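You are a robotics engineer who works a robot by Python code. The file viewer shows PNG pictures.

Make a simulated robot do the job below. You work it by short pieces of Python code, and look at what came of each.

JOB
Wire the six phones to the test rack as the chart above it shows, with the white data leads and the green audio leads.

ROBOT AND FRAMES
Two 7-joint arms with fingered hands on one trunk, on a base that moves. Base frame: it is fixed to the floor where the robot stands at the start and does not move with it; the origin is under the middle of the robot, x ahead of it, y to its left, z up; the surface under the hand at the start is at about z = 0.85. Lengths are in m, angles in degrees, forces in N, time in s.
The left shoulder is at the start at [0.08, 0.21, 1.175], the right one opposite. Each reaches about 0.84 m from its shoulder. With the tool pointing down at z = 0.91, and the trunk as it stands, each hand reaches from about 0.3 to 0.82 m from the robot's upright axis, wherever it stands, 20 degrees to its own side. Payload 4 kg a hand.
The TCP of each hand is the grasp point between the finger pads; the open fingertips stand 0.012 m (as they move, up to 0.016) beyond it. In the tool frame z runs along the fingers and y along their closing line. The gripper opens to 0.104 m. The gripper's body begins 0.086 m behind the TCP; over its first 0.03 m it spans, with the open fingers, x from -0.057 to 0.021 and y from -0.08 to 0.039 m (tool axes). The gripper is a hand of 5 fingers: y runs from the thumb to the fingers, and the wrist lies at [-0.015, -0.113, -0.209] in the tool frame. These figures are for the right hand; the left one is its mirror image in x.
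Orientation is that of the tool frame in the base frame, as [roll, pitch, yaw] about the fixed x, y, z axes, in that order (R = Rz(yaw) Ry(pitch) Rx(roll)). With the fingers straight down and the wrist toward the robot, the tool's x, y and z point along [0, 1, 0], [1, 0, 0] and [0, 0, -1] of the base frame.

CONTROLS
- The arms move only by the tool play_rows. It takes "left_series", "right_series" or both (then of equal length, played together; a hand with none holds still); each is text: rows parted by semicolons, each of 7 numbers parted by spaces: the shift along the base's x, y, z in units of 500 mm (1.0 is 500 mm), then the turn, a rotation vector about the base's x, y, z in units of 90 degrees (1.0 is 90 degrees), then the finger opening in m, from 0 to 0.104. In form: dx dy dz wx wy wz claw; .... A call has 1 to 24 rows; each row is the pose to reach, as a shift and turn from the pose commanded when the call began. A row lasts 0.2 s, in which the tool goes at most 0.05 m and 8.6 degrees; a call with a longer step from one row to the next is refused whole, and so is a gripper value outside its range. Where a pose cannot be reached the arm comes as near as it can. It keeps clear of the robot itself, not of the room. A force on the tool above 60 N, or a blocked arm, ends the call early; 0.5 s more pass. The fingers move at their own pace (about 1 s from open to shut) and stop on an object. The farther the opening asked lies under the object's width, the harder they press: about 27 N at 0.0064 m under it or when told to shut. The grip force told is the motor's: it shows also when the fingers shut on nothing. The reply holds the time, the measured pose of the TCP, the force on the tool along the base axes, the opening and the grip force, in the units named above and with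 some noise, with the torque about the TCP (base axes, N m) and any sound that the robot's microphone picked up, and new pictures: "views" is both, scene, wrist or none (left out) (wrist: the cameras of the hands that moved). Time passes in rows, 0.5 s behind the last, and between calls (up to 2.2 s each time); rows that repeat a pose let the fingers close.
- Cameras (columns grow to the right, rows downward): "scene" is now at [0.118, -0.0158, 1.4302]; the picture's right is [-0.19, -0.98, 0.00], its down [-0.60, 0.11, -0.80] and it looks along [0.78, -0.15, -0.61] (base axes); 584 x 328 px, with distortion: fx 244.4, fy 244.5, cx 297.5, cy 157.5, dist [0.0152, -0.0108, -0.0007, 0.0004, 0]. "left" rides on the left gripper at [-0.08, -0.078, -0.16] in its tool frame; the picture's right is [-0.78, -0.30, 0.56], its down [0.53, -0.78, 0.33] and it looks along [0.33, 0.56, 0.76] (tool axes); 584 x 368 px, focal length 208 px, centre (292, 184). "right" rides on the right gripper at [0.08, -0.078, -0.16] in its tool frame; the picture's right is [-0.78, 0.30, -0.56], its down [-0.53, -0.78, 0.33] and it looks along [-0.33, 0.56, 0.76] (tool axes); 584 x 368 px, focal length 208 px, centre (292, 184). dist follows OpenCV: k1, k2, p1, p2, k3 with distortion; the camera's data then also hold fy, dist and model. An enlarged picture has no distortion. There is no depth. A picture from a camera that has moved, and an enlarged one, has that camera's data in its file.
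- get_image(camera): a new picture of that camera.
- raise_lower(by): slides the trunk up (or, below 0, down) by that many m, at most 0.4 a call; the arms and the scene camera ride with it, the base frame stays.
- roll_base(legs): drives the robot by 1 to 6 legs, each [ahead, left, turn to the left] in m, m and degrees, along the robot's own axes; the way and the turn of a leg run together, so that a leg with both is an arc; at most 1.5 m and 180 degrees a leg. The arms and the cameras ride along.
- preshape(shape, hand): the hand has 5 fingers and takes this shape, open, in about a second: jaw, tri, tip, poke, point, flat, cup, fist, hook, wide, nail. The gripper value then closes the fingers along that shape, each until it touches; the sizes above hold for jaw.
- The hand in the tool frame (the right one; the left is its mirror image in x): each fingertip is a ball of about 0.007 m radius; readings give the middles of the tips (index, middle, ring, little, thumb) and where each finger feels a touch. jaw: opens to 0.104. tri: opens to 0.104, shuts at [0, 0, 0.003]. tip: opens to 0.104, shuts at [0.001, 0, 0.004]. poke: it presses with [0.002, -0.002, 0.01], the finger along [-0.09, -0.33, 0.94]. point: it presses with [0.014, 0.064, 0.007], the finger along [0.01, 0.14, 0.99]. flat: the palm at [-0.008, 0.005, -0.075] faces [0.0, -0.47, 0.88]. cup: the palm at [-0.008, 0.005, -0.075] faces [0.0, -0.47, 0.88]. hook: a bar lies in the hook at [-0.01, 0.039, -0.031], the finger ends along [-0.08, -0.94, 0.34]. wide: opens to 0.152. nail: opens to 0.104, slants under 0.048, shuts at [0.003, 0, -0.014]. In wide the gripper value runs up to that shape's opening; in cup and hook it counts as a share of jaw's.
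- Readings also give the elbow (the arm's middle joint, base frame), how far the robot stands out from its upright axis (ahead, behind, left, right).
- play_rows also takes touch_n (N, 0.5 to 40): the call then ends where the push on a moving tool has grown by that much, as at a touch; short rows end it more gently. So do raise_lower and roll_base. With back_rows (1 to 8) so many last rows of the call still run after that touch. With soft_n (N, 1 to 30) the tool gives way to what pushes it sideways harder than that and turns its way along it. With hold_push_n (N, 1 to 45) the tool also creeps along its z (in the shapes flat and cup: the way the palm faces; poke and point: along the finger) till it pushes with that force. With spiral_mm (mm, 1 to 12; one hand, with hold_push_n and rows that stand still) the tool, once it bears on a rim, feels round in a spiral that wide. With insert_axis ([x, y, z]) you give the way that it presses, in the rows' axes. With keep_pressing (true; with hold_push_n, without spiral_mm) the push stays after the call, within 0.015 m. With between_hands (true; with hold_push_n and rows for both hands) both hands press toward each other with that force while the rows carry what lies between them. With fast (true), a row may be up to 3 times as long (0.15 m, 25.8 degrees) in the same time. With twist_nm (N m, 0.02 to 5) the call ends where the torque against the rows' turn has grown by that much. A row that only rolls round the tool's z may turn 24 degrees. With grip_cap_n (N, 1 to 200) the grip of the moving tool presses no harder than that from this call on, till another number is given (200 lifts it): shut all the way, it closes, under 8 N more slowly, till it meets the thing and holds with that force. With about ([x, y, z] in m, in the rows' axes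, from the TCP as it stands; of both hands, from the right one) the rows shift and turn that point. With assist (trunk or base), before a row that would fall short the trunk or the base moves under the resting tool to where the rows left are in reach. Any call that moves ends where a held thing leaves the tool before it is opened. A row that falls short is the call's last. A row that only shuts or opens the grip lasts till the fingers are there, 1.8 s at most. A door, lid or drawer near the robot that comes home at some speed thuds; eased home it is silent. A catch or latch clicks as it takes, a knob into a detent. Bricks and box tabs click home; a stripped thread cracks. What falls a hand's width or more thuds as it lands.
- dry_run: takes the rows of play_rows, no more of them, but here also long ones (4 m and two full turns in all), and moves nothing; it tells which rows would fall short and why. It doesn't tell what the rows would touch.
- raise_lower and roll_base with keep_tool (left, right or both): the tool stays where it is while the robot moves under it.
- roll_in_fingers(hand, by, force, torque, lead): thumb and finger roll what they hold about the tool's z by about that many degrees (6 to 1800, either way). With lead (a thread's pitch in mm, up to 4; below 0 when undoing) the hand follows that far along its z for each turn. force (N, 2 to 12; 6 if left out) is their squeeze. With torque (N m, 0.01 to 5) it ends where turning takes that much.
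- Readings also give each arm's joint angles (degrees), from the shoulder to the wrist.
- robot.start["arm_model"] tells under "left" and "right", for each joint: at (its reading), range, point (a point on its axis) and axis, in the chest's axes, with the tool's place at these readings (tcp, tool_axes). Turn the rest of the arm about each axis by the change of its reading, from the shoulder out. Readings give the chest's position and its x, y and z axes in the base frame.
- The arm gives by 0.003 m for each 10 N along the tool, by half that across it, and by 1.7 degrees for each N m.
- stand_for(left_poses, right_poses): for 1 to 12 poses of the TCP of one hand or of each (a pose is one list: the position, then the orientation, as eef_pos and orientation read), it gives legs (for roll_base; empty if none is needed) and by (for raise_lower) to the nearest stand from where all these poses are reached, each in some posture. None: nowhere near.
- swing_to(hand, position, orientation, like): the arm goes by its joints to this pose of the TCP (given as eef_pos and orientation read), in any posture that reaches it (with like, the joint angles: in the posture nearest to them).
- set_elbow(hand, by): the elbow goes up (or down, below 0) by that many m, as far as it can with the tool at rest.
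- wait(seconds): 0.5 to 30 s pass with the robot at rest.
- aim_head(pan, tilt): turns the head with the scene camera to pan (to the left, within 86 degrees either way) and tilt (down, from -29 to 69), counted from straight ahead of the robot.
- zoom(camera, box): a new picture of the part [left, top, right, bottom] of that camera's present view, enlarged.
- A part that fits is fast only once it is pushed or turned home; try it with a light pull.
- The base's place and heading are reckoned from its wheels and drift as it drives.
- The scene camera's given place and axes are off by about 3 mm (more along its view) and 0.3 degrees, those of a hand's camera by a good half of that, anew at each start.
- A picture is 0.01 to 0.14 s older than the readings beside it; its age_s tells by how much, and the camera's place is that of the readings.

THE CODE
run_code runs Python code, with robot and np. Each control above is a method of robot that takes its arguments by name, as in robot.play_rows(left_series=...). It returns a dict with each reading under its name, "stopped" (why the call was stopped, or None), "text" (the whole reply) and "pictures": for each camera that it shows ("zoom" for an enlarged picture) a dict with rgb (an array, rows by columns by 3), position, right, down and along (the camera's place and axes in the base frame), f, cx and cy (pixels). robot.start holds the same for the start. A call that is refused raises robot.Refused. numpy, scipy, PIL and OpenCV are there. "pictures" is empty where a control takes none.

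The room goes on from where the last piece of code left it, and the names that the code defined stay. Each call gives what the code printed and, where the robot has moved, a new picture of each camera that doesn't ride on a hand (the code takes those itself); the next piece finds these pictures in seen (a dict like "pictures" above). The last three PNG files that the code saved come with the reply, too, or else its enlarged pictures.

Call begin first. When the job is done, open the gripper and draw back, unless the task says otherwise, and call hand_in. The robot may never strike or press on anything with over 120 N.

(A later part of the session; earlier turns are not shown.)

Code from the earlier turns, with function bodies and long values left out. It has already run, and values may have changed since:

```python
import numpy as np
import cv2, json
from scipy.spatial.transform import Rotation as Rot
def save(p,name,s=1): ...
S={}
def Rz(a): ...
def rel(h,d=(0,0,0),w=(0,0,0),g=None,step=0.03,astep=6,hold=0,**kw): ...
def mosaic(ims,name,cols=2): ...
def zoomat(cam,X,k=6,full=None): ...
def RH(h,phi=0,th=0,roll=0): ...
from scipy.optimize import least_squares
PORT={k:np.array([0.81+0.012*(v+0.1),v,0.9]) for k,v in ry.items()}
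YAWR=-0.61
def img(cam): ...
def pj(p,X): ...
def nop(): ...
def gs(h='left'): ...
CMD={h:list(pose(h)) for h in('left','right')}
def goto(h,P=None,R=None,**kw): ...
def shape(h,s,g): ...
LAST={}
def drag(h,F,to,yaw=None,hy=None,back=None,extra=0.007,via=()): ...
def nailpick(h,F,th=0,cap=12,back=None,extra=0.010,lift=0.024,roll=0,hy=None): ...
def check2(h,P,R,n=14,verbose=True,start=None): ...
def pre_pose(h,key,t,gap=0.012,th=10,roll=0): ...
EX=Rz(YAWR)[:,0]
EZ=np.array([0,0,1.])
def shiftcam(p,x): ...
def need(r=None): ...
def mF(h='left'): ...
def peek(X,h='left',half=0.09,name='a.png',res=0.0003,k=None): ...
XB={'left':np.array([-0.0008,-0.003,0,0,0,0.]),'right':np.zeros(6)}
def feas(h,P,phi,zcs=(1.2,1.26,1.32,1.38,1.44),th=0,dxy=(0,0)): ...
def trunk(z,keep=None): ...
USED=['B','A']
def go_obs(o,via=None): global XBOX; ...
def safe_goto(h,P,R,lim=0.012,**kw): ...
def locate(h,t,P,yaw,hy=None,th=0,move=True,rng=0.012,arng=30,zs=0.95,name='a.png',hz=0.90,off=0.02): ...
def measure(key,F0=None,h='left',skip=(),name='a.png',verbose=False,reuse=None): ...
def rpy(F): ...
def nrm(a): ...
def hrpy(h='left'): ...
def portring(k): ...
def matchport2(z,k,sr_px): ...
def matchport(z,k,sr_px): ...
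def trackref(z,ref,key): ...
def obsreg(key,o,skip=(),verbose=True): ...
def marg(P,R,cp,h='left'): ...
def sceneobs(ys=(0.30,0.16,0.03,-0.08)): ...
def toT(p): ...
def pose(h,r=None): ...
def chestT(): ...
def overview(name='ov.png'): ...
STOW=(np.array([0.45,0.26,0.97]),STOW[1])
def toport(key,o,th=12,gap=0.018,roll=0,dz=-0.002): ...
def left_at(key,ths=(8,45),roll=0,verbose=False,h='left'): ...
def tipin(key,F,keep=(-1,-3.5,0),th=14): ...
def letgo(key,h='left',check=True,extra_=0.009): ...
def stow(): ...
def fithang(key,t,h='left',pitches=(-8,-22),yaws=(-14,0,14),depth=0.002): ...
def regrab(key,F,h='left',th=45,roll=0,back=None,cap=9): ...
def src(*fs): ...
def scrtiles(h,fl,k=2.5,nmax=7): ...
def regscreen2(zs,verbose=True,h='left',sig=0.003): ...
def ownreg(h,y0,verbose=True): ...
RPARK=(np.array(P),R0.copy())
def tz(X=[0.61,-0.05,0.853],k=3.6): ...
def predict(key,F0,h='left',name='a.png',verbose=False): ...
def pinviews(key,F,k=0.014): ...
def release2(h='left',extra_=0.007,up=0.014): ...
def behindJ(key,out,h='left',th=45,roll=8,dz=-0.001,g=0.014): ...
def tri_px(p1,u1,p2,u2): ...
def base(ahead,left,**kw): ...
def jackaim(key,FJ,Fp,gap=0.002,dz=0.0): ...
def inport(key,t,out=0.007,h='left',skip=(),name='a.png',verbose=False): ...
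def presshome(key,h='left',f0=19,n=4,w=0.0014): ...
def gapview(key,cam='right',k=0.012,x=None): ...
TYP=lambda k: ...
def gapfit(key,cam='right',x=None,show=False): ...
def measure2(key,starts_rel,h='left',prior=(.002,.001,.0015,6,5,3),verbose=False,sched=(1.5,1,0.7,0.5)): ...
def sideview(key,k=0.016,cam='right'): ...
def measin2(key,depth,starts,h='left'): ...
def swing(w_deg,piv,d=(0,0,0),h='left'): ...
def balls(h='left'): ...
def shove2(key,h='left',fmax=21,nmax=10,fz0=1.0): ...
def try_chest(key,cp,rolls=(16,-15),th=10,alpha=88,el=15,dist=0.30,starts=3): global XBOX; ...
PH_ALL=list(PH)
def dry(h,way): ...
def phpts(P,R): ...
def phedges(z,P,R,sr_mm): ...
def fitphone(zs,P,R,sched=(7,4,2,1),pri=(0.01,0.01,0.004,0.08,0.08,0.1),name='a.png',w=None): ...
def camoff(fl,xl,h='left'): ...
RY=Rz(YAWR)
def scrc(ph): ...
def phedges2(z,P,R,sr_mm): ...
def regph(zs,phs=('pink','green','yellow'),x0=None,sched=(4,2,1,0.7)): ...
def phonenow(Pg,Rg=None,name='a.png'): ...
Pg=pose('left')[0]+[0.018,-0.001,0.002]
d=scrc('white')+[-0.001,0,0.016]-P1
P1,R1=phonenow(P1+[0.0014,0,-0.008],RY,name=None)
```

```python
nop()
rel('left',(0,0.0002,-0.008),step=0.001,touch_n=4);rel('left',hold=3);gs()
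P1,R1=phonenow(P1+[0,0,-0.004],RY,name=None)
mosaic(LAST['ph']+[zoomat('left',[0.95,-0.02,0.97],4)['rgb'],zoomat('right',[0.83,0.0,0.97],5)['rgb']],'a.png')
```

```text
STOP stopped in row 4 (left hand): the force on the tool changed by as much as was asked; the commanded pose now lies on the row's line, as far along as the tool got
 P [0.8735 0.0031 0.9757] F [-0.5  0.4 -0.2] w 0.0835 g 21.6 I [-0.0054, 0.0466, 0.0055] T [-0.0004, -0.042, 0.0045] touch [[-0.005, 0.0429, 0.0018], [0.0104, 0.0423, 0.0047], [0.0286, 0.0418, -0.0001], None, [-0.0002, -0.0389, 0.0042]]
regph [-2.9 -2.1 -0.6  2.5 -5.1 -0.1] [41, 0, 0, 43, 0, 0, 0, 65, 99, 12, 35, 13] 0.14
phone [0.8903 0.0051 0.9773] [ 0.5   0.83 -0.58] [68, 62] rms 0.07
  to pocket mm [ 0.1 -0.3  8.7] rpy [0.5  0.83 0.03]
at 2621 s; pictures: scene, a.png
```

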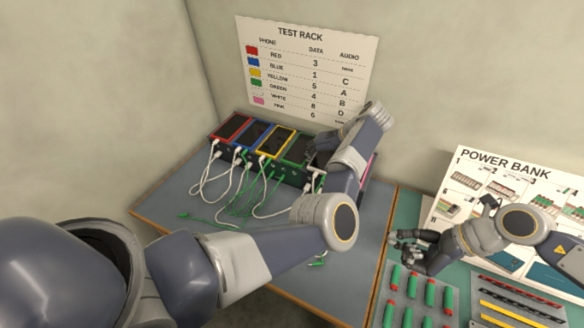

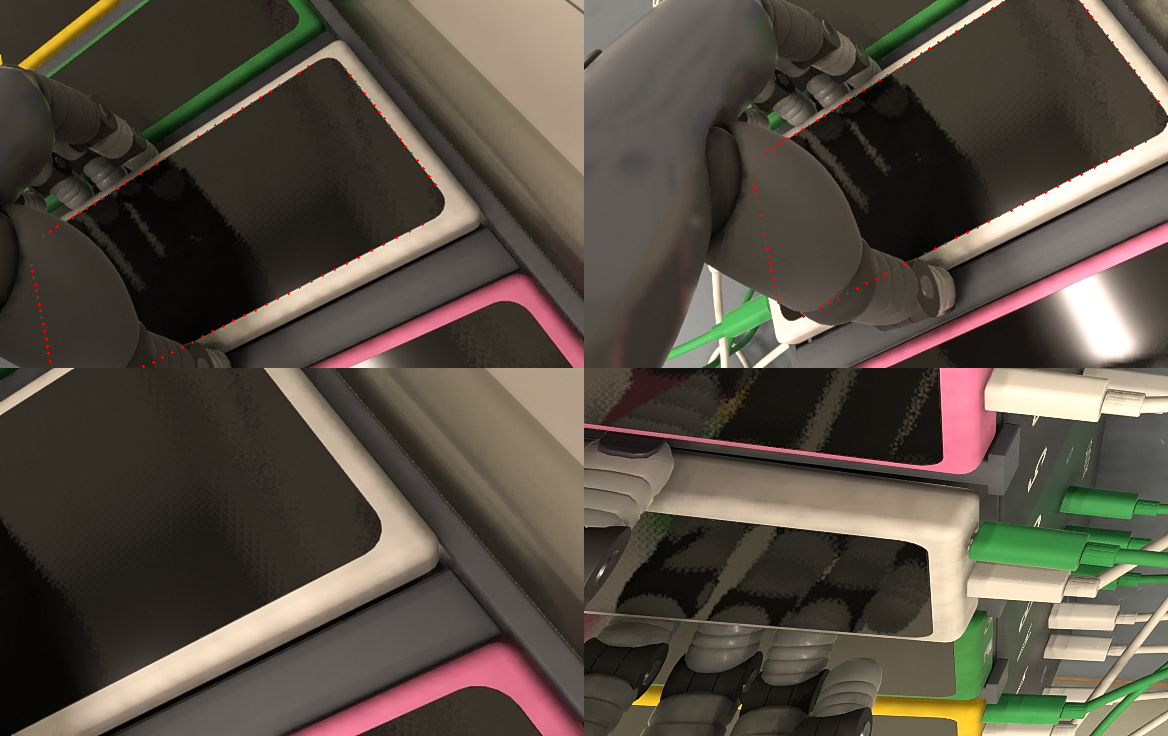

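```python
nop()
rel('left',(0,0,0.0004),hold=1)
for cap in(8,4,2):
    rel('left',g=0.06,hold=4,grip_cap_n=cap);gs()
P1,R1=phonenow(P1+[0,0,-0.004],RY,name=None)
mosaic(LAST['ph']+[zoomat('left',[0.95,-0.02,0.97],4)['rgb'],zoomat('right',[0.83,0.0,0.97],5)['rgb']],'a.png')
```

```text
P [0.8743 0.0022 0.9785] F [-0.9  0.2 -2.4] w 0.0819 g 8.1 I [-0.0044, 0.0488, 0.0047] T [-0.0007, -0.0435, 0.0042] touch [[-0.0061, 0.0427, 0.0025], [0.0106, 0.0421, 0.0043], [0.0271, 0.0418, -0.0004], None, [-0.0002, -0.0381, 0.0047]]
 P [0.8743 0.0026 0.9785] F [-0.5  0.9 -2.4] w 0.0805 g 4.0 I [-0.0054, 0.049, 0.0049] T [0.0007, -0.0442, 0.0033] touch [None, [0.0112, 0.0425, 0.004], [0.0282, 0.0422, 0.0], None, [-0.0013, -0.0386, 0.0036]]
 P [0.8749 0.0032 0.9773] F [-0.4  1.4 -1.8] w 0.0847 g 2.1 I [-0.0056, 0.0509, 0.0053] T [-0.0002, -0.0451, 0.0044] touch [None, [0.0107, 0.0418, 0.004], [0.0285, 0.0416, 0.0003], None, [-0.0001, -0.0381, 0.0029]]
regph [-3.  -2.3 -0.9  3.3 -3.7 -2. ] [41, 0, 0, 44, 0, 0, 0, 67, 99, 11, 36, 13] 0.14
phone [0.8905 0.0045 0.9749] [ 1.23  3.1  -0.56] [69, 65] rms 0.07
  to pocket mm [ 0.3 -0.9  6.3] rpy [1.23 3.1  0.05]
at 2625 s; pictures: scene, a.png
```

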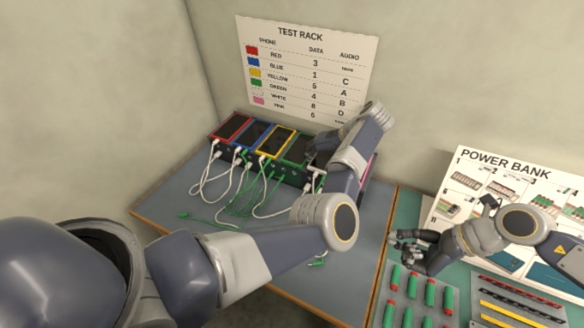

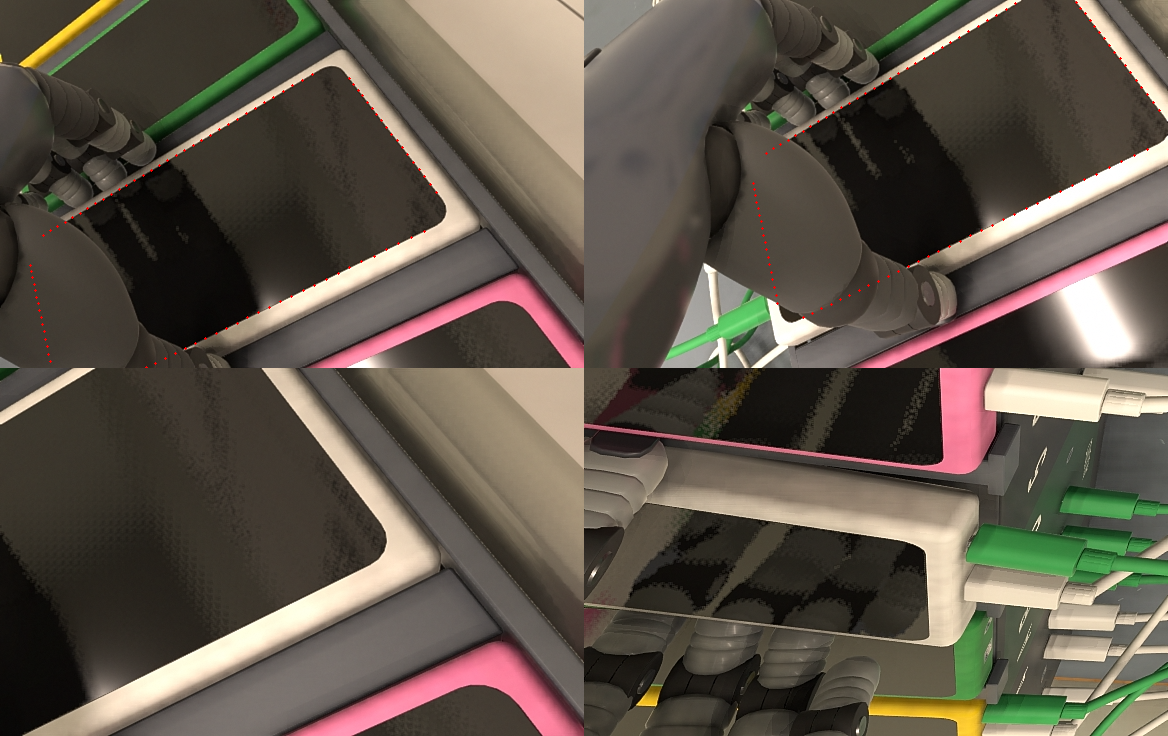

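```python
nop()
rel('left',(0,0.0008,-0.0012),step=0.001,hold=3);gs()
rel('left',g=0.06,hold=4,grip_cap_n=1);gs()
rel('left',g=0.089,hold=3);gs()
P1,R1=phonenow(P1+[0,0,-0.005],RY,name=None)
mosaic(LAST['ph']+[zoomat('left',[0.95,-0.02,0.97],4)['rgb'],zoomat('right',[0.83,0.0,0.97],5)['rgb']],'a.png')
```

```text
P [0.874  0.0038 0.9762] F [-0.3  0.6 -0.8] w 0.0826 g 1.0 I [-0.0062, 0.0507, 0.005] T [0.0005, -0.046, 0.0028] touch [[-0.0016, 0.0557, 0.0077], [0.0131, 0.0433, 0.0074], None, None, [0.0009, -0.0403, 0.005]]
 P [0.8738 0.0039 0.9765] F [-0.   0.1  0. ] w 0.0816 g 0.9 I [-0.0062, 0.0507, 0.005] T [0.0005, -0.046, 0.0028] touch [[-0.0007, 0.0557, 0.0092], [0.0103, 0.0409, 0.0072], None, None, [-0.0001, -0.0389, 0.007]]
 P [0.8741 0.0057 0.9762] F [-0.   1.9  0.7] w 0.0851 g 0.2 I [-0.0062, 0.0495, 0.0038] T [-0.0001, -0.0493, 0.0032] touch [[-0.0018, 0.0555, 0.0092], [0.0123, 0.055, 0.0076], None, None, [-0.0036, -0.056, 0.0063]]
regph [-2.5 -3.6 -1.8  3.5 -1.5 -1.1] [39, 0, 0, 42, 0, 0, 0, 63, 95, 12, 31, 11] 0.09
phone [0.8901 0.0049 0.9691] [-0.57 -0.15 -0.72] [69, 64] rms 0.07
  to pocket mm [-0.1 -0.5  0.5] rpy [-0.57 -0.15 -0.11]
at 2629 s; pictures: scene, a.png
```

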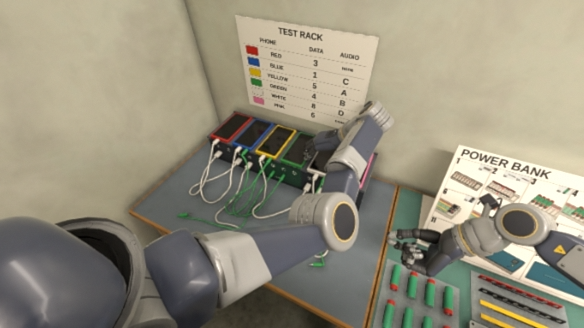

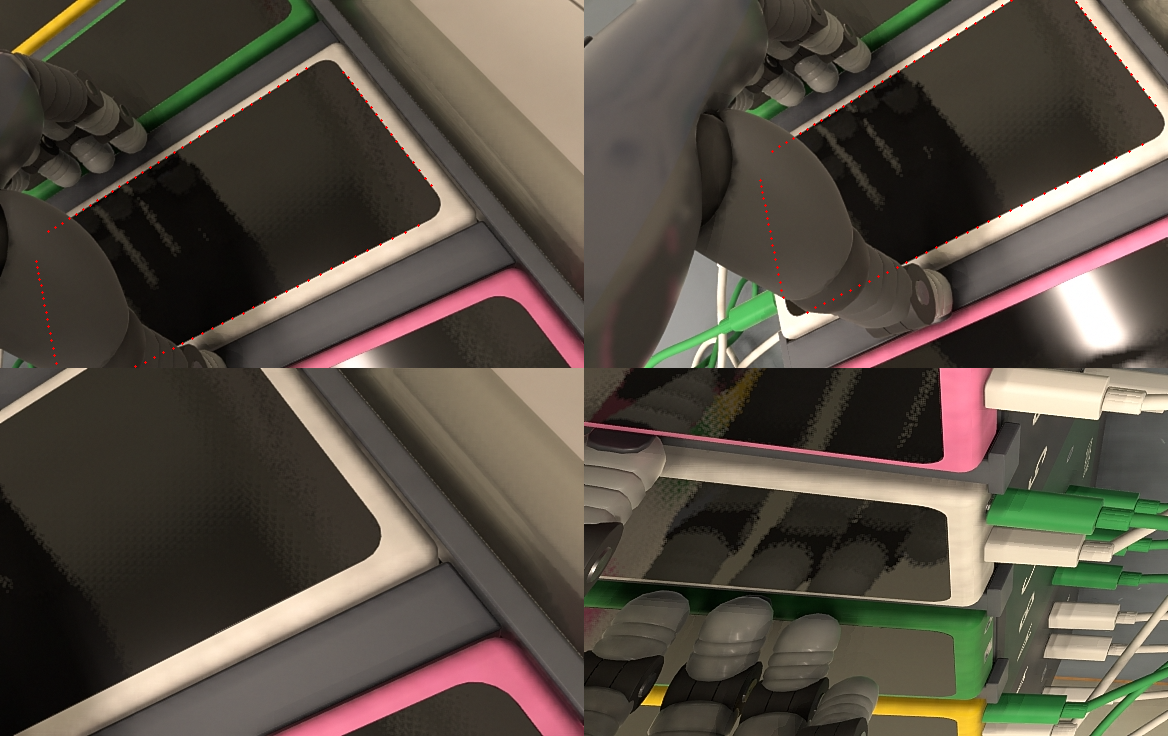

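```python
nop()
rel('left',(0,0,0.006),g=0.085,step=0.002);gs();rel('left',(-0.004,0,0.024),step=0.004,touch_n=3);rel('left',hold=2);gs()
P1,R1=phonenow(P1,RY,name=None);ims=LAST['ph'][:1]
if abs((P1-scrc('white'))[2])<0.002:
    goto('left',(0.80,0.02,1.03),RH('left',-15,12),step=0.015,hold=1);gs()
mosaic(ims+[img('left')['rgb'],zoomat('right',[0.80,0.0,0.95],4)['rgb'],zoomat('right',[0.68,0.0,0.88],2.2)['rgb']],'a.png')
```

```text
P [0.8731 0.004  0.9824] F [-0.3  0.  -0.2] w 0.0859 g 0.0 I [-0.0062, 0.0495, 0.0038] T [0.0, -0.0537, 0.0014] touch [None, None, None, None, None]
 P [0.8691 0.003  1.0067] F [-0.3 -0.4 -0. ] w 0.0846 g 0.0 I [-0.0062, 0.0495, 0.0038] T [0.0001, -0.0512, 0.0036] touch [None, None, None, None, None]
regph [-1.9 -3.  -2.   4.5 -2.   0.5] [42, 0, 0, 47, 0, 0, 0, 78, 95, 17, 51, 12] 0.11
phone [0.89   0.0047 0.9697] [-0.84 -0.24 -0.73] [76, 75] rms 0.08
  to pocket mm [-0.2 -0.7  1.1] rpy [-0.84 -0.24 -0.12]
 P [0.7997 0.0205 1.0316] F [ 0.1 -0.2 -0.4] w 0.0846 g 0.2 I [-0.0062, 0.0495, 0.0038] T [0.0001, -0.0512, 0.0036] touch [None, None, None, None, None]
at 2634 s; pictures: scene, a.png
```

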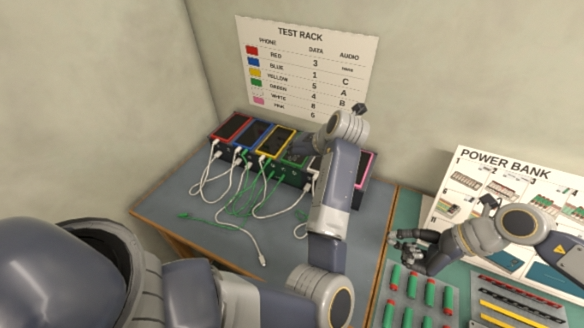

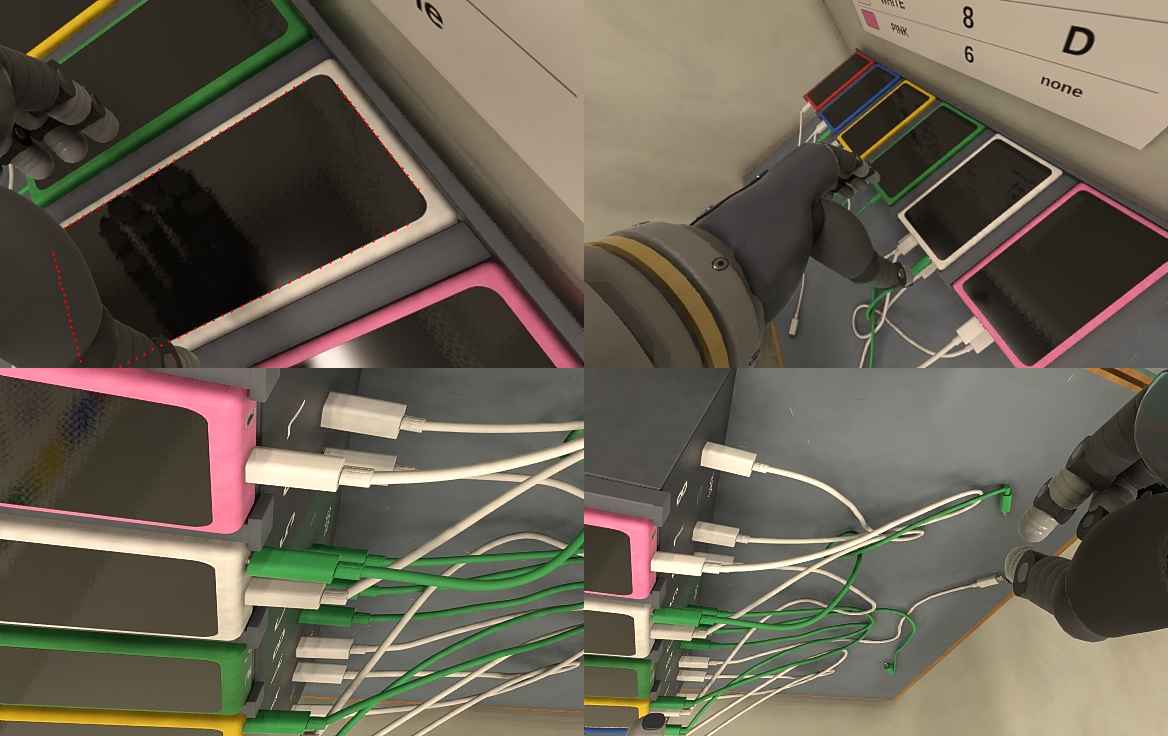

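```python
nop()
PH=list(PH_ALL)
safe_goto('left',(0.70,0.06,1.01),RH('left',-25,15));rel('left',g=0.05,grip_cap_n=4);shape('left','tip',0.02)
safe_goto('left',(0.60,0.15,1.0),RH('left',-20,20));safe_goto('left',*STOW)
zs=overview()
mosaic([gapview(k) for k in('whiteJ','whiteC','pinkC','8','6','5','C','B','A')],'a.png',cols=3)
save(cv2.resize(tz([0.68,-0.02,0.88],4.5),None,fx=2,fy=2,interpolation=cv2.INTER_CUBIC),'b.png')
```

```text
at 2644 s; pictures: scene, ov.png, a.png, b.png
```

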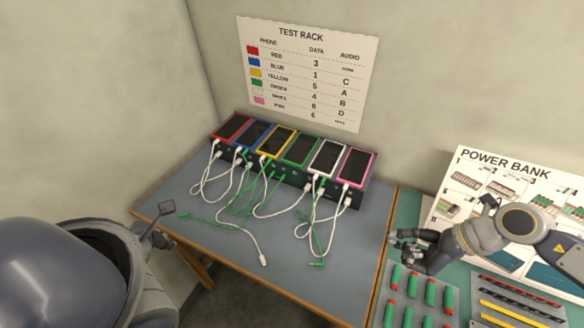

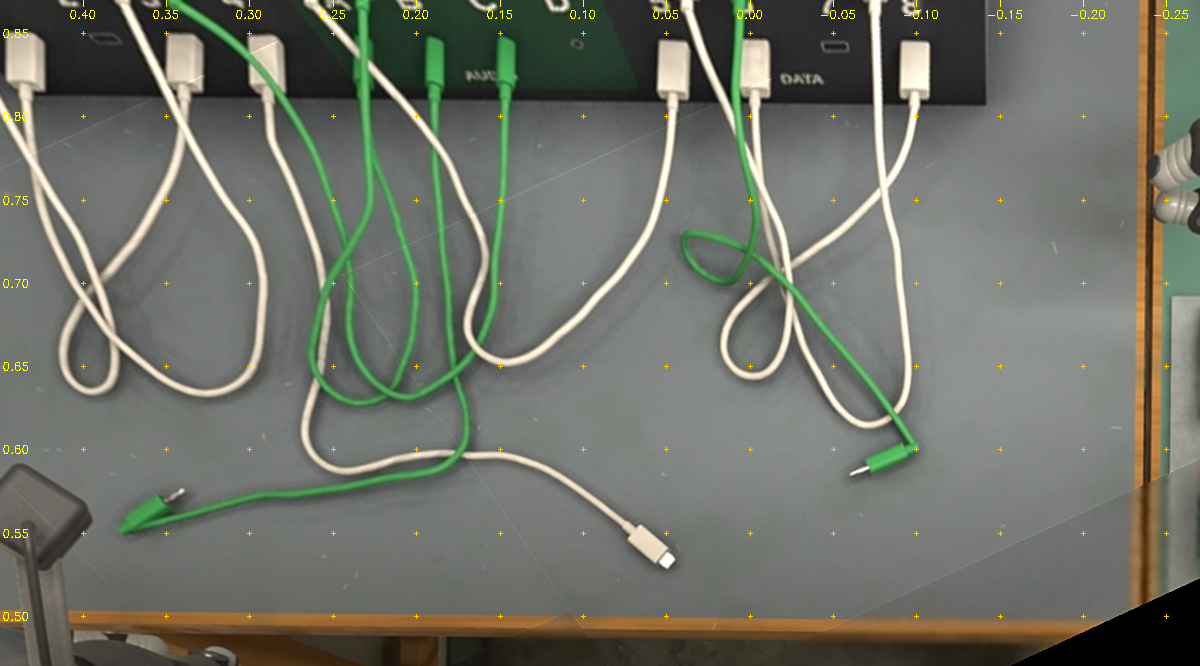

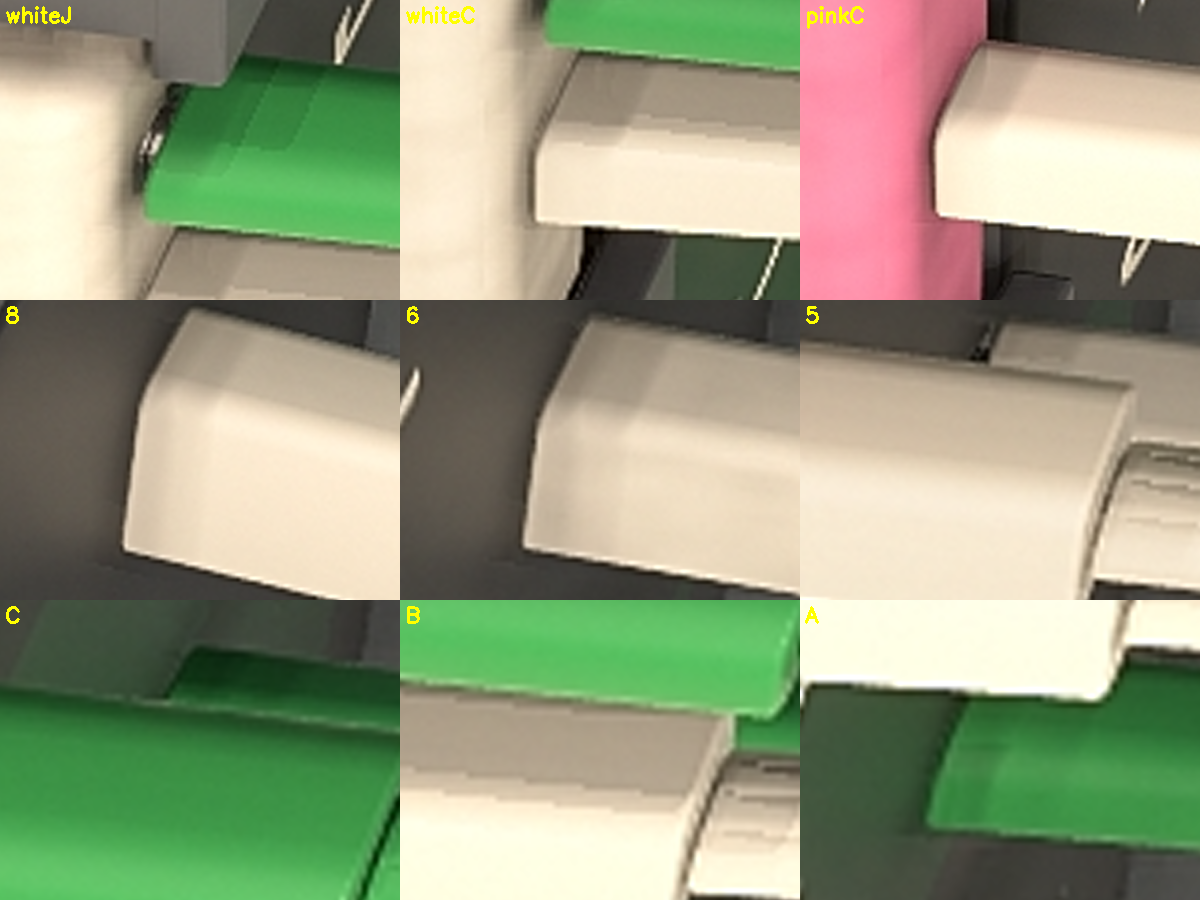

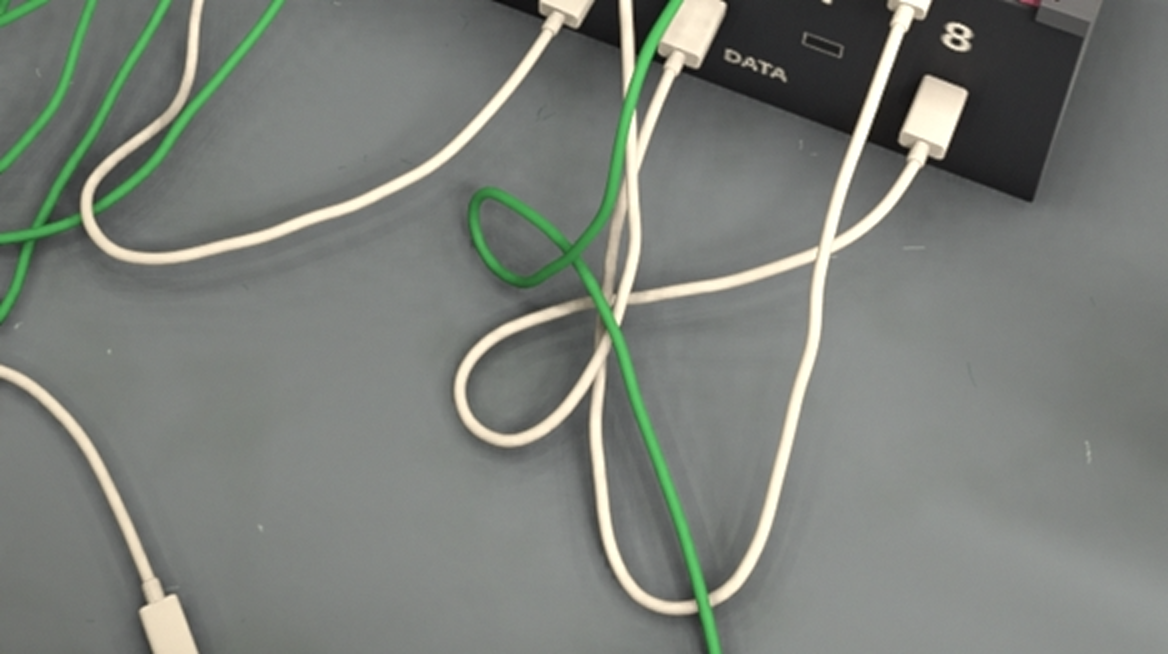

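```python
nop()
safe_goto('right',(0.60,-0.33,1.07),CMD['right'][1]);safe_goto('right',(0.56,-0.38,1.08),RPARK[1])
trunk(1.34,keep='both')
for hy in(-75,0,20,-155): feas('left',[0.585,-0.095,0.863],hy,zcs=(1.29,1.34,1.39))
shape('left','tip',0.017)
safe_goto('left',(0.56,0.08,0.99),RH('left',-45,8))
F=locate('left','J',[0.590,-0.071],110,hy=-72,zs=0.95,off=0.02);print(S['left_joint angles'])
```

```text
left [0.585, -0.095, 0.863] -75 1.29: m37 c0.068 | 1.34: m45 c0.068 | 1.39: m47 c0.068
left [0.585, -0.095, 0.863] 0 1.29: - | 1.34: m1 c0.068 | 1.39: m8 c0.068
left [0.585, -0.095, 0.863] 20 1.29: m12 c0.068 | 1.34: m0 c0.068 | 1.39: m6 c0.068
left [0.585, -0.095, 0.863] -155 1.29: m31 c0.068 | 1.34: m39 c0.068 | 1.39: m48 c0.068
loc [ 0.5909 -0.0706  0.854 ] 113.4 [85, 85, 60, 47, 84] [ -3.9   0.4 113.4]
[-50.6, -13.4, 15.4, 109.8, -26.9, -75.2, 56.5]
at 2654 s; pictures: scene, a.png
```

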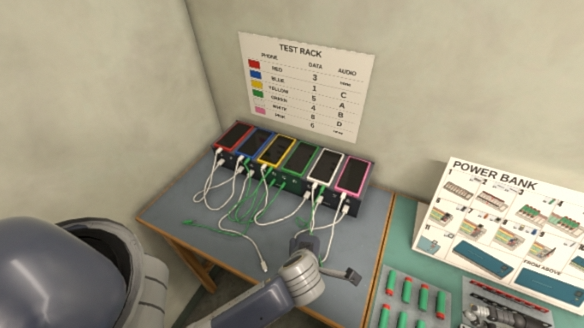

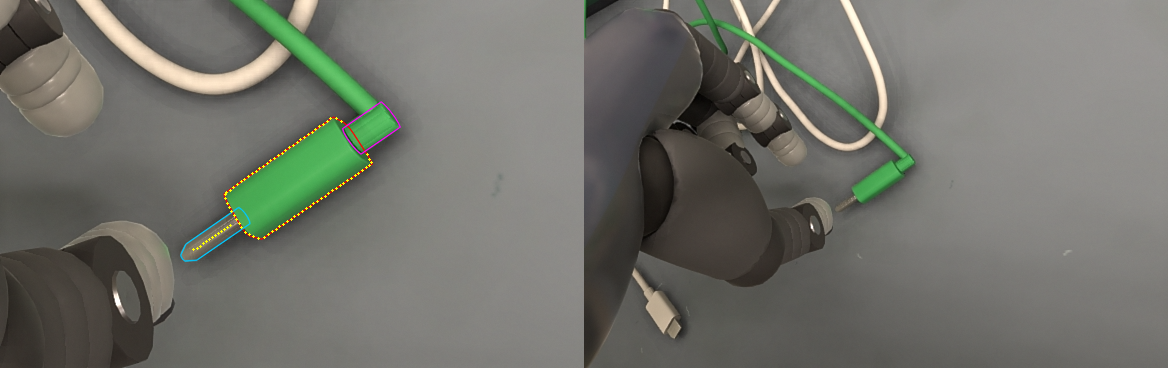

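```python
nop()
trunk(1.39,keep='both')
dry('left',[((0.594,-0.078,0.863),RH('left',-67,0)),((0.585,-0.09,0.863),RH('left',-37,0)),((0.572,-0.10,0.863),RH('left',-8,0))])
ok=drag('left',F,(0.564,-0.099),yaw=172,hy=113.4-180,back=0.008,extra=0.0055);print(ok,S['left_joint angles'],hrpy())
im=peek([0.59,-0.09],half=0.07,name=None);mosaic([im,img('left')['rgb']],'a.png')
```

```text
every row is in reach
left fingertips at the last pose, as now bent (base frame): [[0.518, -0.264, 0.86], [0.501, -0.277, 0.911], [0.485, -0.272, 0.92], [0.474, -0.268, 0.926], [0.503, -0.292, 0.861]]
touch z 0.8618
 P [ 0.5949 -0.0789  0.8622] F [0.7 0.3 0.2] w 0.0108 g 2.9 I [-0.0005, 0.0095, 0.003] T [0.0, -0.01, 0.0018] touch [[-0.001, 0.0048, 0.0046], None, None, None, [-0.0004, -0.0042, 0.0046]]
 P [ 0.5706 -0.1017  0.8639] F [-0.8  0.1 -0.1] w 0.0062 g 0.6 I [-0.0005, 0.0105, 0.004] T [-0.0001, -0.0098, 0.0031] touch [[0.0002, 0.0047, 0.0059], None, None, None, [-0.001, -0.0026, 0.0046]]
True [-52.8, 11.1, 10.3, 79.4, -34.1, -110.1, 118.9] [ 0.  0. -8.]
at 2665 s; pictures: scene, a.png
```

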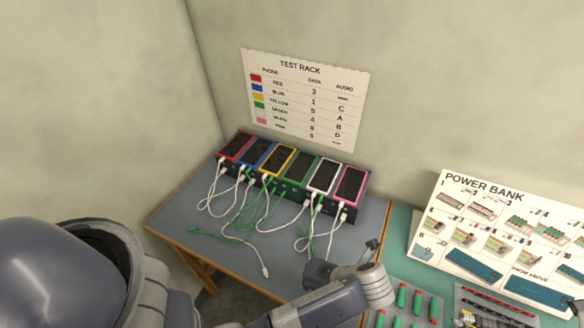

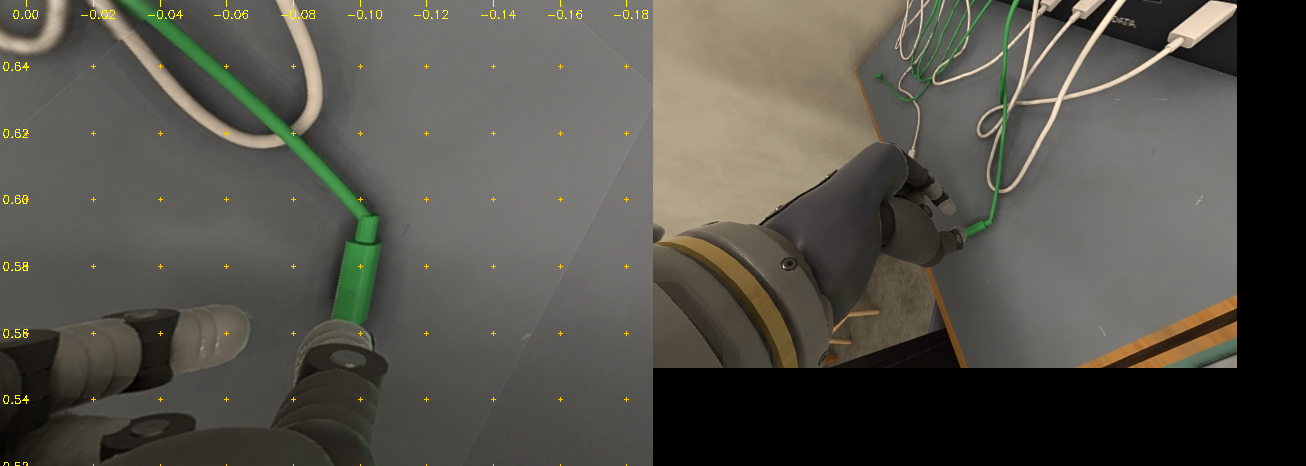

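```python
nop()
safe_goto('left',(0.58,-0.095,0.925),RH('left',-60,0));shape('left','nail',0.019)
safe_goto('left',(0.58,-0.10,0.92),RH('left',-130,0))
safe_goto('left',(0.585,-0.115,0.90),RH('left',-184,0),hold=1);print(S['left_joint angles'])
F=locate('left','J',[0.563,-0.0965],171,move=False,name=None);ims=list(LAST['loc'])
if F['score']>50:
    ok=nailpick('left',F,cap=7,back=0.0155,hy=F['yaw']-360+2 if F['yaw']>0 else F['yaw']+2);print(ok);ims+=LAST['pk']
mosaic(ims+[img('left')['rgb']],'a.png')
```

```text
[-63.9, 13.9, 71.4, 84.5, 23.3, -95.9, -98.7]
loc [ 0.5612 -0.0989  0.854 ] 169.5 [73, 74, 66, 52, 74] [ -2.7   0.3 169.5]
 P [ 0.579  -0.102   0.8436] F [ 0.8 -0.9  0.9] w 0.0198 g 0.0 I [-0.0024, 0.0166, -0.0137] T [-0.002, -0.0167, -0.0147] touch [[-0.0065, 0.0127, -0.007], None, None, None, None]
 P [ 0.5785 -0.1027  0.8439] F [ 0.5 -0.3  2.4] w 0.0046 g 5.2 I [-0.004, 0.0069, -0.0146] T [-0.0027, -0.0118, -0.0157] touch [[-0.0048, 0.0059, -0.0101], None, None, None, [-0.0029, -0.0058, -0.0139]]
 P [ 0.5789 -0.1024  0.8656] F [ 0.  -0.1 -1. ] w 0.0042 g 5.0 I [-0.0034, 0.0077, -0.0138] T [-0.0018, -0.0124, -0.0161] touch [[-0.0023, 0.0016, -0.0118], None, None, None, [-0.0028, -0.0063, -0.0136]]
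 P [ 0.5787 -0.1017  0.8654] F [ 0.2 -0.1 -0.2] w 0.0036 g 6.4 I [-0.0034, 0.0077, -0.0138] T [-0.0034, -0.0108, -0.0146] touch [[-0.0021, 0.0028, -0.0113], None, None, None, [-0.0019, -0.0055, -0.0116]]
True
at 2684 s; pictures: scene, a.png
```

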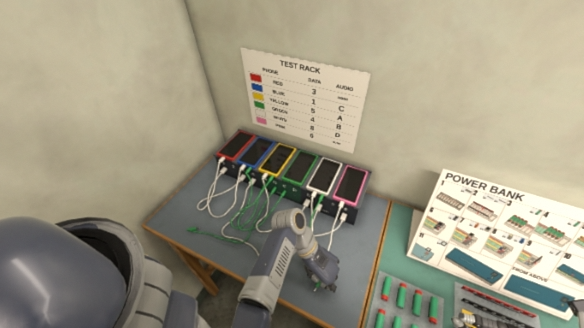

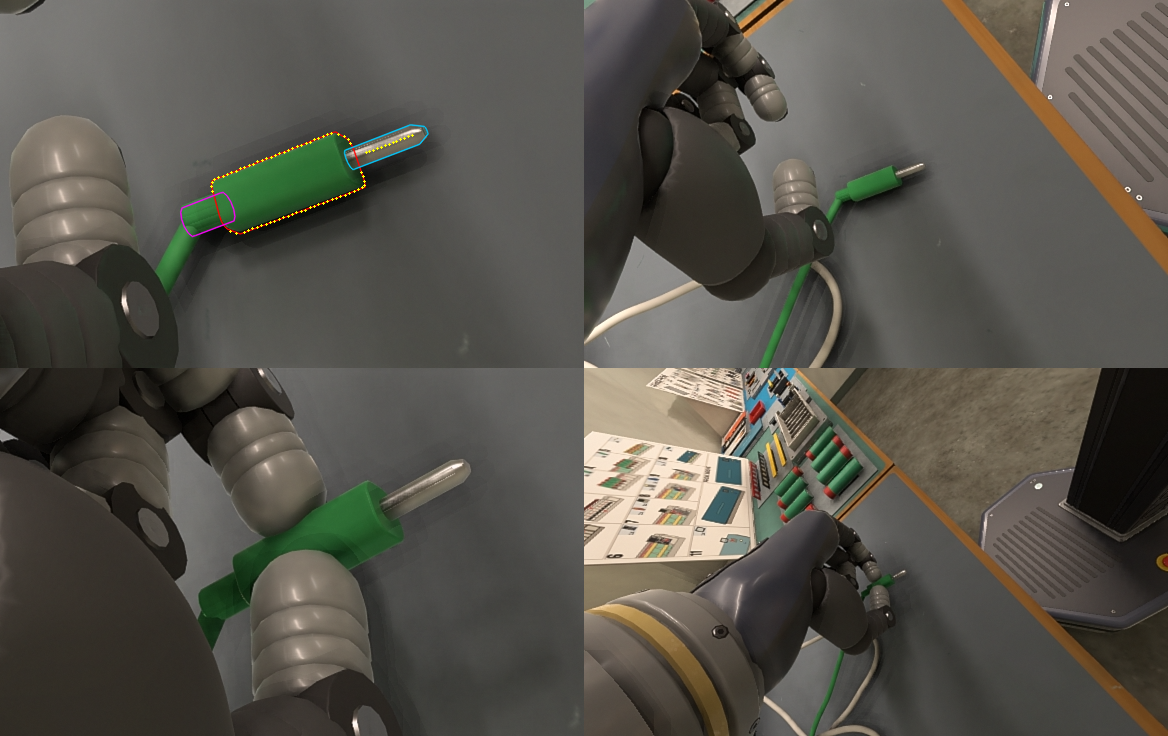

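```python
nop();ims=[]
for P,hy in(((0.585,-0.095,0.90),-170),((0.595,-0.075,0.925),-135),((0.605,-0.04,0.94),-95),((0.62,0.0,0.945),-55)):
    safe_goto('left',P,RH('left',hy,0),step=0.01,astep=5,hold=1);gs();ims.append(zoomat('right',[0.68,-0.02,0.90],2.4)['rgb'])
    if S['stopped'] or np.linalg.norm(mF('left'))>2.2: break
mosaic(ims+[img('left')['rgb'],tz([0.68,0,0.89],3.5)],'a.png')
```

```text
P [ 0.5852 -0.0954  0.8984] F [0.8 0.5 0.3] w 0.0034 g 6.7 I [-0.0049, 0.0069, -0.0124] T [-0.0034, -0.0108, -0.0146] touch [[-0.0023, 0.0016, -0.0094], None, None, None, [-0.0025, -0.0066, -0.0119]]
 P [ 0.5948 -0.0745  0.9227] F [ 0.4 -0.4  0.9] w 0.0034 g 7.1 I [-0.0049, 0.0069, -0.0124] T [-0.0018, -0.0111, -0.0153] touch [[-0.0021, 0.0022, -0.0102], None, None, None, [-0.0023, -0.0051, -0.0116]]
 P [ 0.6047 -0.0398  0.9378] F [-0.1  0.2  0.1] w 0.0034 g 6.9 I [-0.0049, 0.0069, -0.0124] T [-0.0018, -0.0111, -0.0153] touch [[-0.0015, 0.0023, -0.0099], None, None, None, [-0.0021, -0.0049, -0.0122]]
 P [0.6188 0.0001 0.9428] F [-0.8 -0.5  0.1] w 0.0033 g 7.2 I [-0.0049, 0.0069, -0.0124] T [-0.0021, -0.0118, -0.015] touch [[-0.0011, 0.0018, -0.0105], None, None, None, [-0.0026, -0.0067, -0.0122]]
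at 2691 s; pictures: scene, a.png
```

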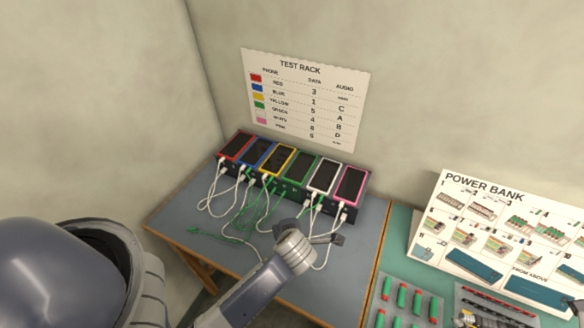

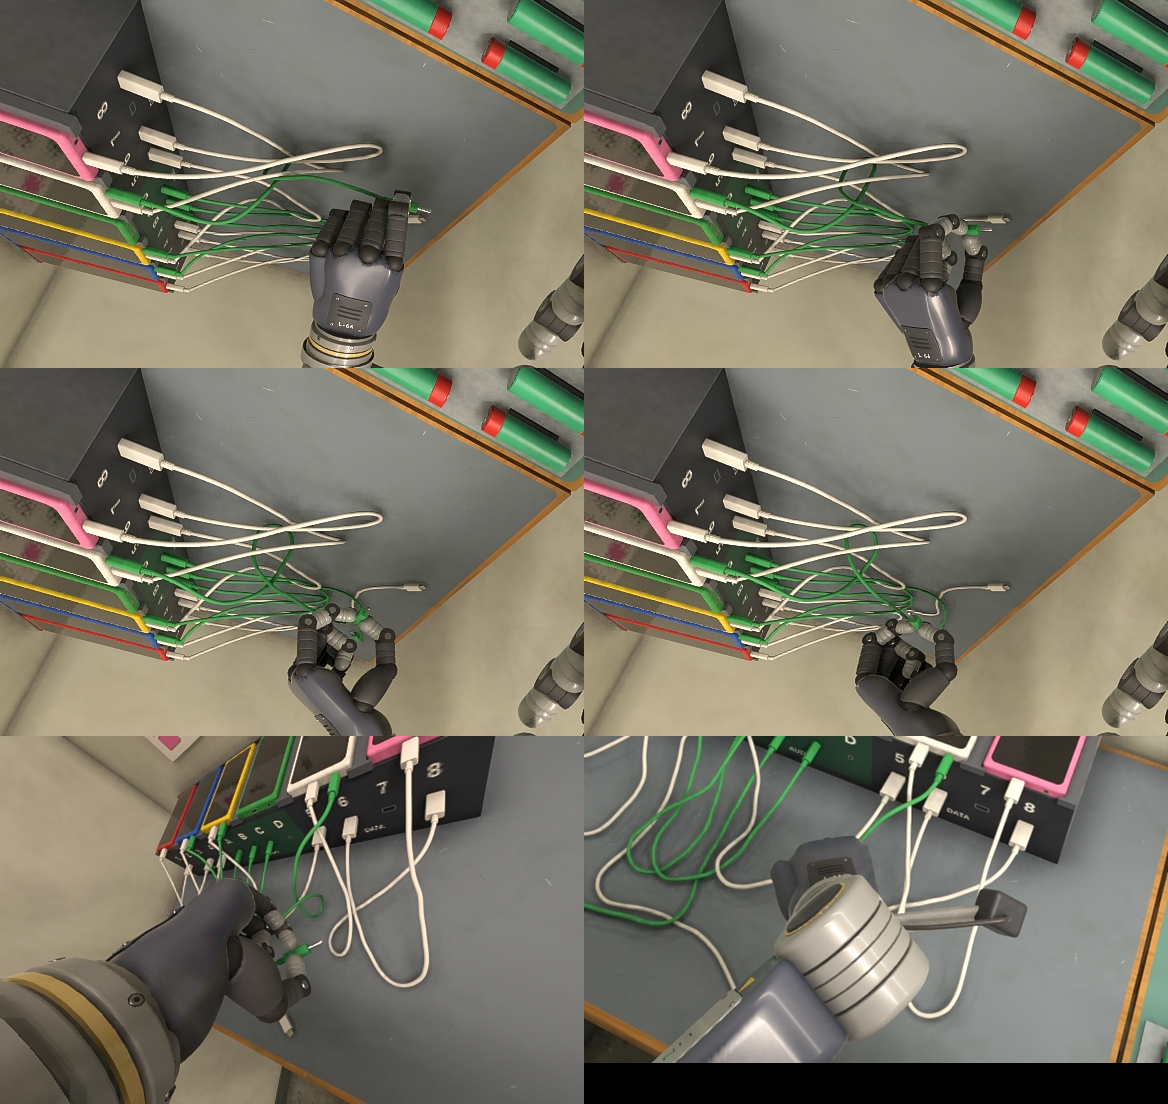

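```python
nop();ims=[]
for P,hy,th in(((0.625,0.04,0.945),-25,4),((0.65,0.07,0.945),-3,8),((0.70,0.085,0.945),0,10)):
    safe_goto('left',P,RH('left',hy,th),step=0.01,astep=5,hold=1);gs();ims.append(img('left')['rgb'])
    if S['stopped'] or np.linalg.norm(mF('left'))>2.2: break
mosaic(ims+[zoomat('right',[0.68,0.03,0.90],2.8)['rgb']],'a.png');print(S['left_joint angles'],chestT()[0])
```

```text
P [0.6243 0.04   0.9435] F [ 0.4 -0.5 -0.3] w 0.0033 g 6.9 I [-0.0049, 0.0069, -0.0124] T [-0.0021, -0.0118, -0.015] touch [[-0.0007, 0.0021, -0.01], None, None, None, [-0.0017, -0.0065, -0.0125]]
 P [0.6494 0.0706 0.9436] F [-0.1 -0.4 -0.6] w 0.0033 g 7.0 I [-0.0049, 0.0069, -0.0124] T [-0.0021, -0.0118, -0.015] touch [[-0.0009, 0.0021, -0.0101], None, None, None, [-0.002, -0.0062, -0.0127]]
 P [0.6996 0.0866 0.9434] F [ 0.7 -0.8  0.1] w 0.0033 g 6.9 I [-0.0049, 0.0069, -0.0124] T [-0.0021, -0.0118, -0.015] touch [[-0.001, 0.0025, -0.0098], None, None, None, [-0.0017, -0.0062, -0.0122]]
[-33.2, 16.9, 31.6, 81.6, -46.3, -87.8, 93.9] [ 0.2196 -0.1845  1.3879]
at 2696 s; pictures: scene, a.png
```

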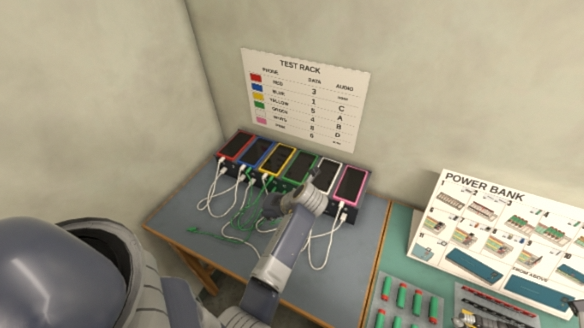

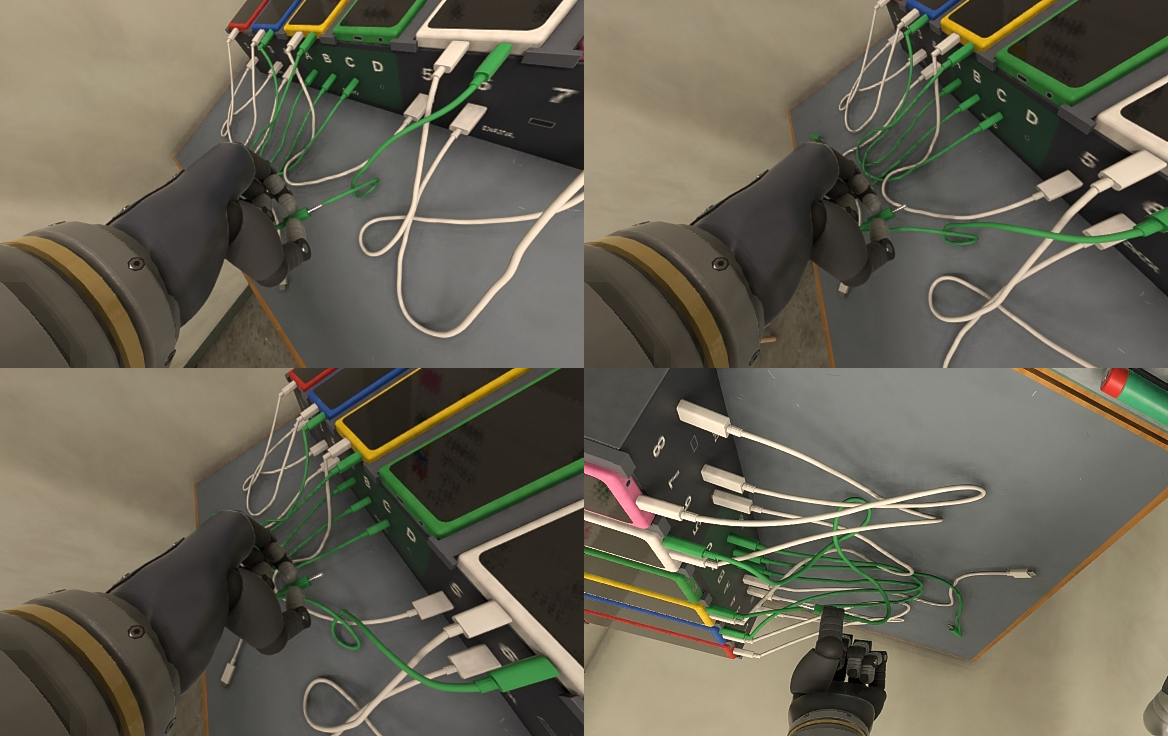

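```python
nop()
trunk(1.31,keep='both')
def los(cam,key,out=0.004):
    X=PORT[key]-EX*out;res=[]
    for k in USED:
        if (PORT[k][1]-X[1])*(cam[1]-X[1])>0:
            s=(PORT[k][1]-X[1])/(cam[1]-X[1]);p=X+(cam-X)*s;res.append((k,round((p[2]-PORT[k][2])*1000),round((p[0]-PORT[k][0])*1000)))
    print(res)
for el,al,di in((24,83,0.33),(24,85,0.40)):
    o=try_chest('D',chestT()[0],rolls=(8,0),starts=3,dist=di,el=el,alpha=al);los(o['cam'],'D');LAST[f'o{di}']=o
```

```text
[ 0.2187 -0.1851  1.3117] [(np.float64(0.0), 31), (np.float64(0.0), 32)] cost 0.5 a 83 e 25 D 0.35 uv [129. 112.] cl 0.035 sl 0.040 m 51 cam [ 0.758 -0.231  1.045] P [ 0.639 -0.099  0.963] q [ 31.  54. -96.  73. -68.  54. -87.]
[('8', 87, -31), ('pinkC', 16, -29), ('6', 46, -18), ('5', 25, -12), ('whiteC', -28, -15), ('whiteJ', -15, -19)]
[ 0.2187 -0.1851  1.3117] [(np.float64(0.0), 31), (np.float64(0.0), 32)] cost 1.1 a 82 e 27 D 0.44 uv [151.  86.] cl 0.035 sl 0.040 m 52 cam [ 0.746 -0.303  1.098] P [ 0.626 -0.158  1.047] q [ 46.  58. -95.  85. -60.  62. -80.]
[('8', 97, -31), ('pinkC', 25, -29), ('6', 51, -18), ('5', 28, -12), ('whiteC', -24, -15), ('whiteJ', -10, -19)]
at 2698 s; pictures: scene
```

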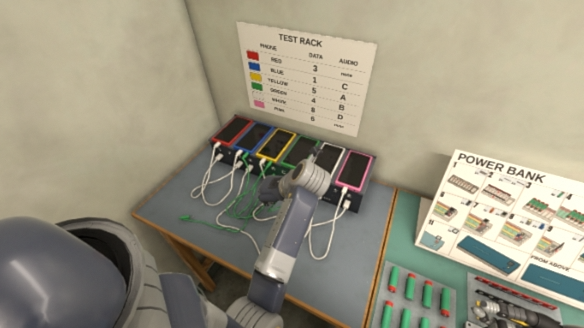

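```python
nop();key='D';o=LAST['o0.33']
go_obs(o)
P,R=pre_pose('left',key,'J',0.024,10,5);P=P+[0,0,-0.002]
W,q=check2('left',P,R)
goto('left',P+[-0.014,0,0.014],R,step=0.008,touch_n=2.5);need();goto('left',P,R,step=0.005,touch_n=2.5);need();rel('left',hold=2);gs()
F=measure(key,name=None,verbose=True);F=measure(key,F,name=None)
print(rpy(F),hrpy());mosaic(list(LAST['fit'])+[zoomat('right',PORT[key]-EX*0.04+EZ*0.015,3.5)['rgb'],img('left')['rgb']],'a.png')
```

```text
check2 left err 0.0000 marg 21 env 0.021 other 0.045 q [-46.  41.  70.  69. -79. -69.  87.]
 P [0.7555 0.0928 0.8869] F [0.  0.5 0. ] w 0.0026 g 7.4 I [-0.0049, 0.0069, -0.0124] T [-0.0029, -0.0106, -0.0154] touch [[-0.0011, 0.002, -0.0099], None, None, None, [-0.0018, -0.007, -0.0109]]
reg [ 1.2 -0.1  0.3 -0.5 -0.4  1.4] D:0.14 D:0.17 7:0.03
regscreen [-0.7 -2.9 -2.1  2.  -0.5 -0.3] [149, 41, 10] [199, 198, 141] 0.08
  fit re 0 n [45, 46] [77, 76, 76] in 0.97 sl 0.8 pinch [-14.7   0.6  -2.9]  tip-port mm [-26.53  -1.6   -0.45] rpy [-12.4   0.2  -0.6]
  fit re 0 n [46, 47] [77, 77, 76] in 0.97 sl 0.8 pinch [-14.7   0.6  -2.9]  tip-port mm [-26.53  -1.62  -0.44] rpy [-12.2   0.2  -0.6]
[-12.2023   0.1852  -0.5816] [  5.1 -10.   -1.5]
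at 2708 s; pictures: scene, a.png
```

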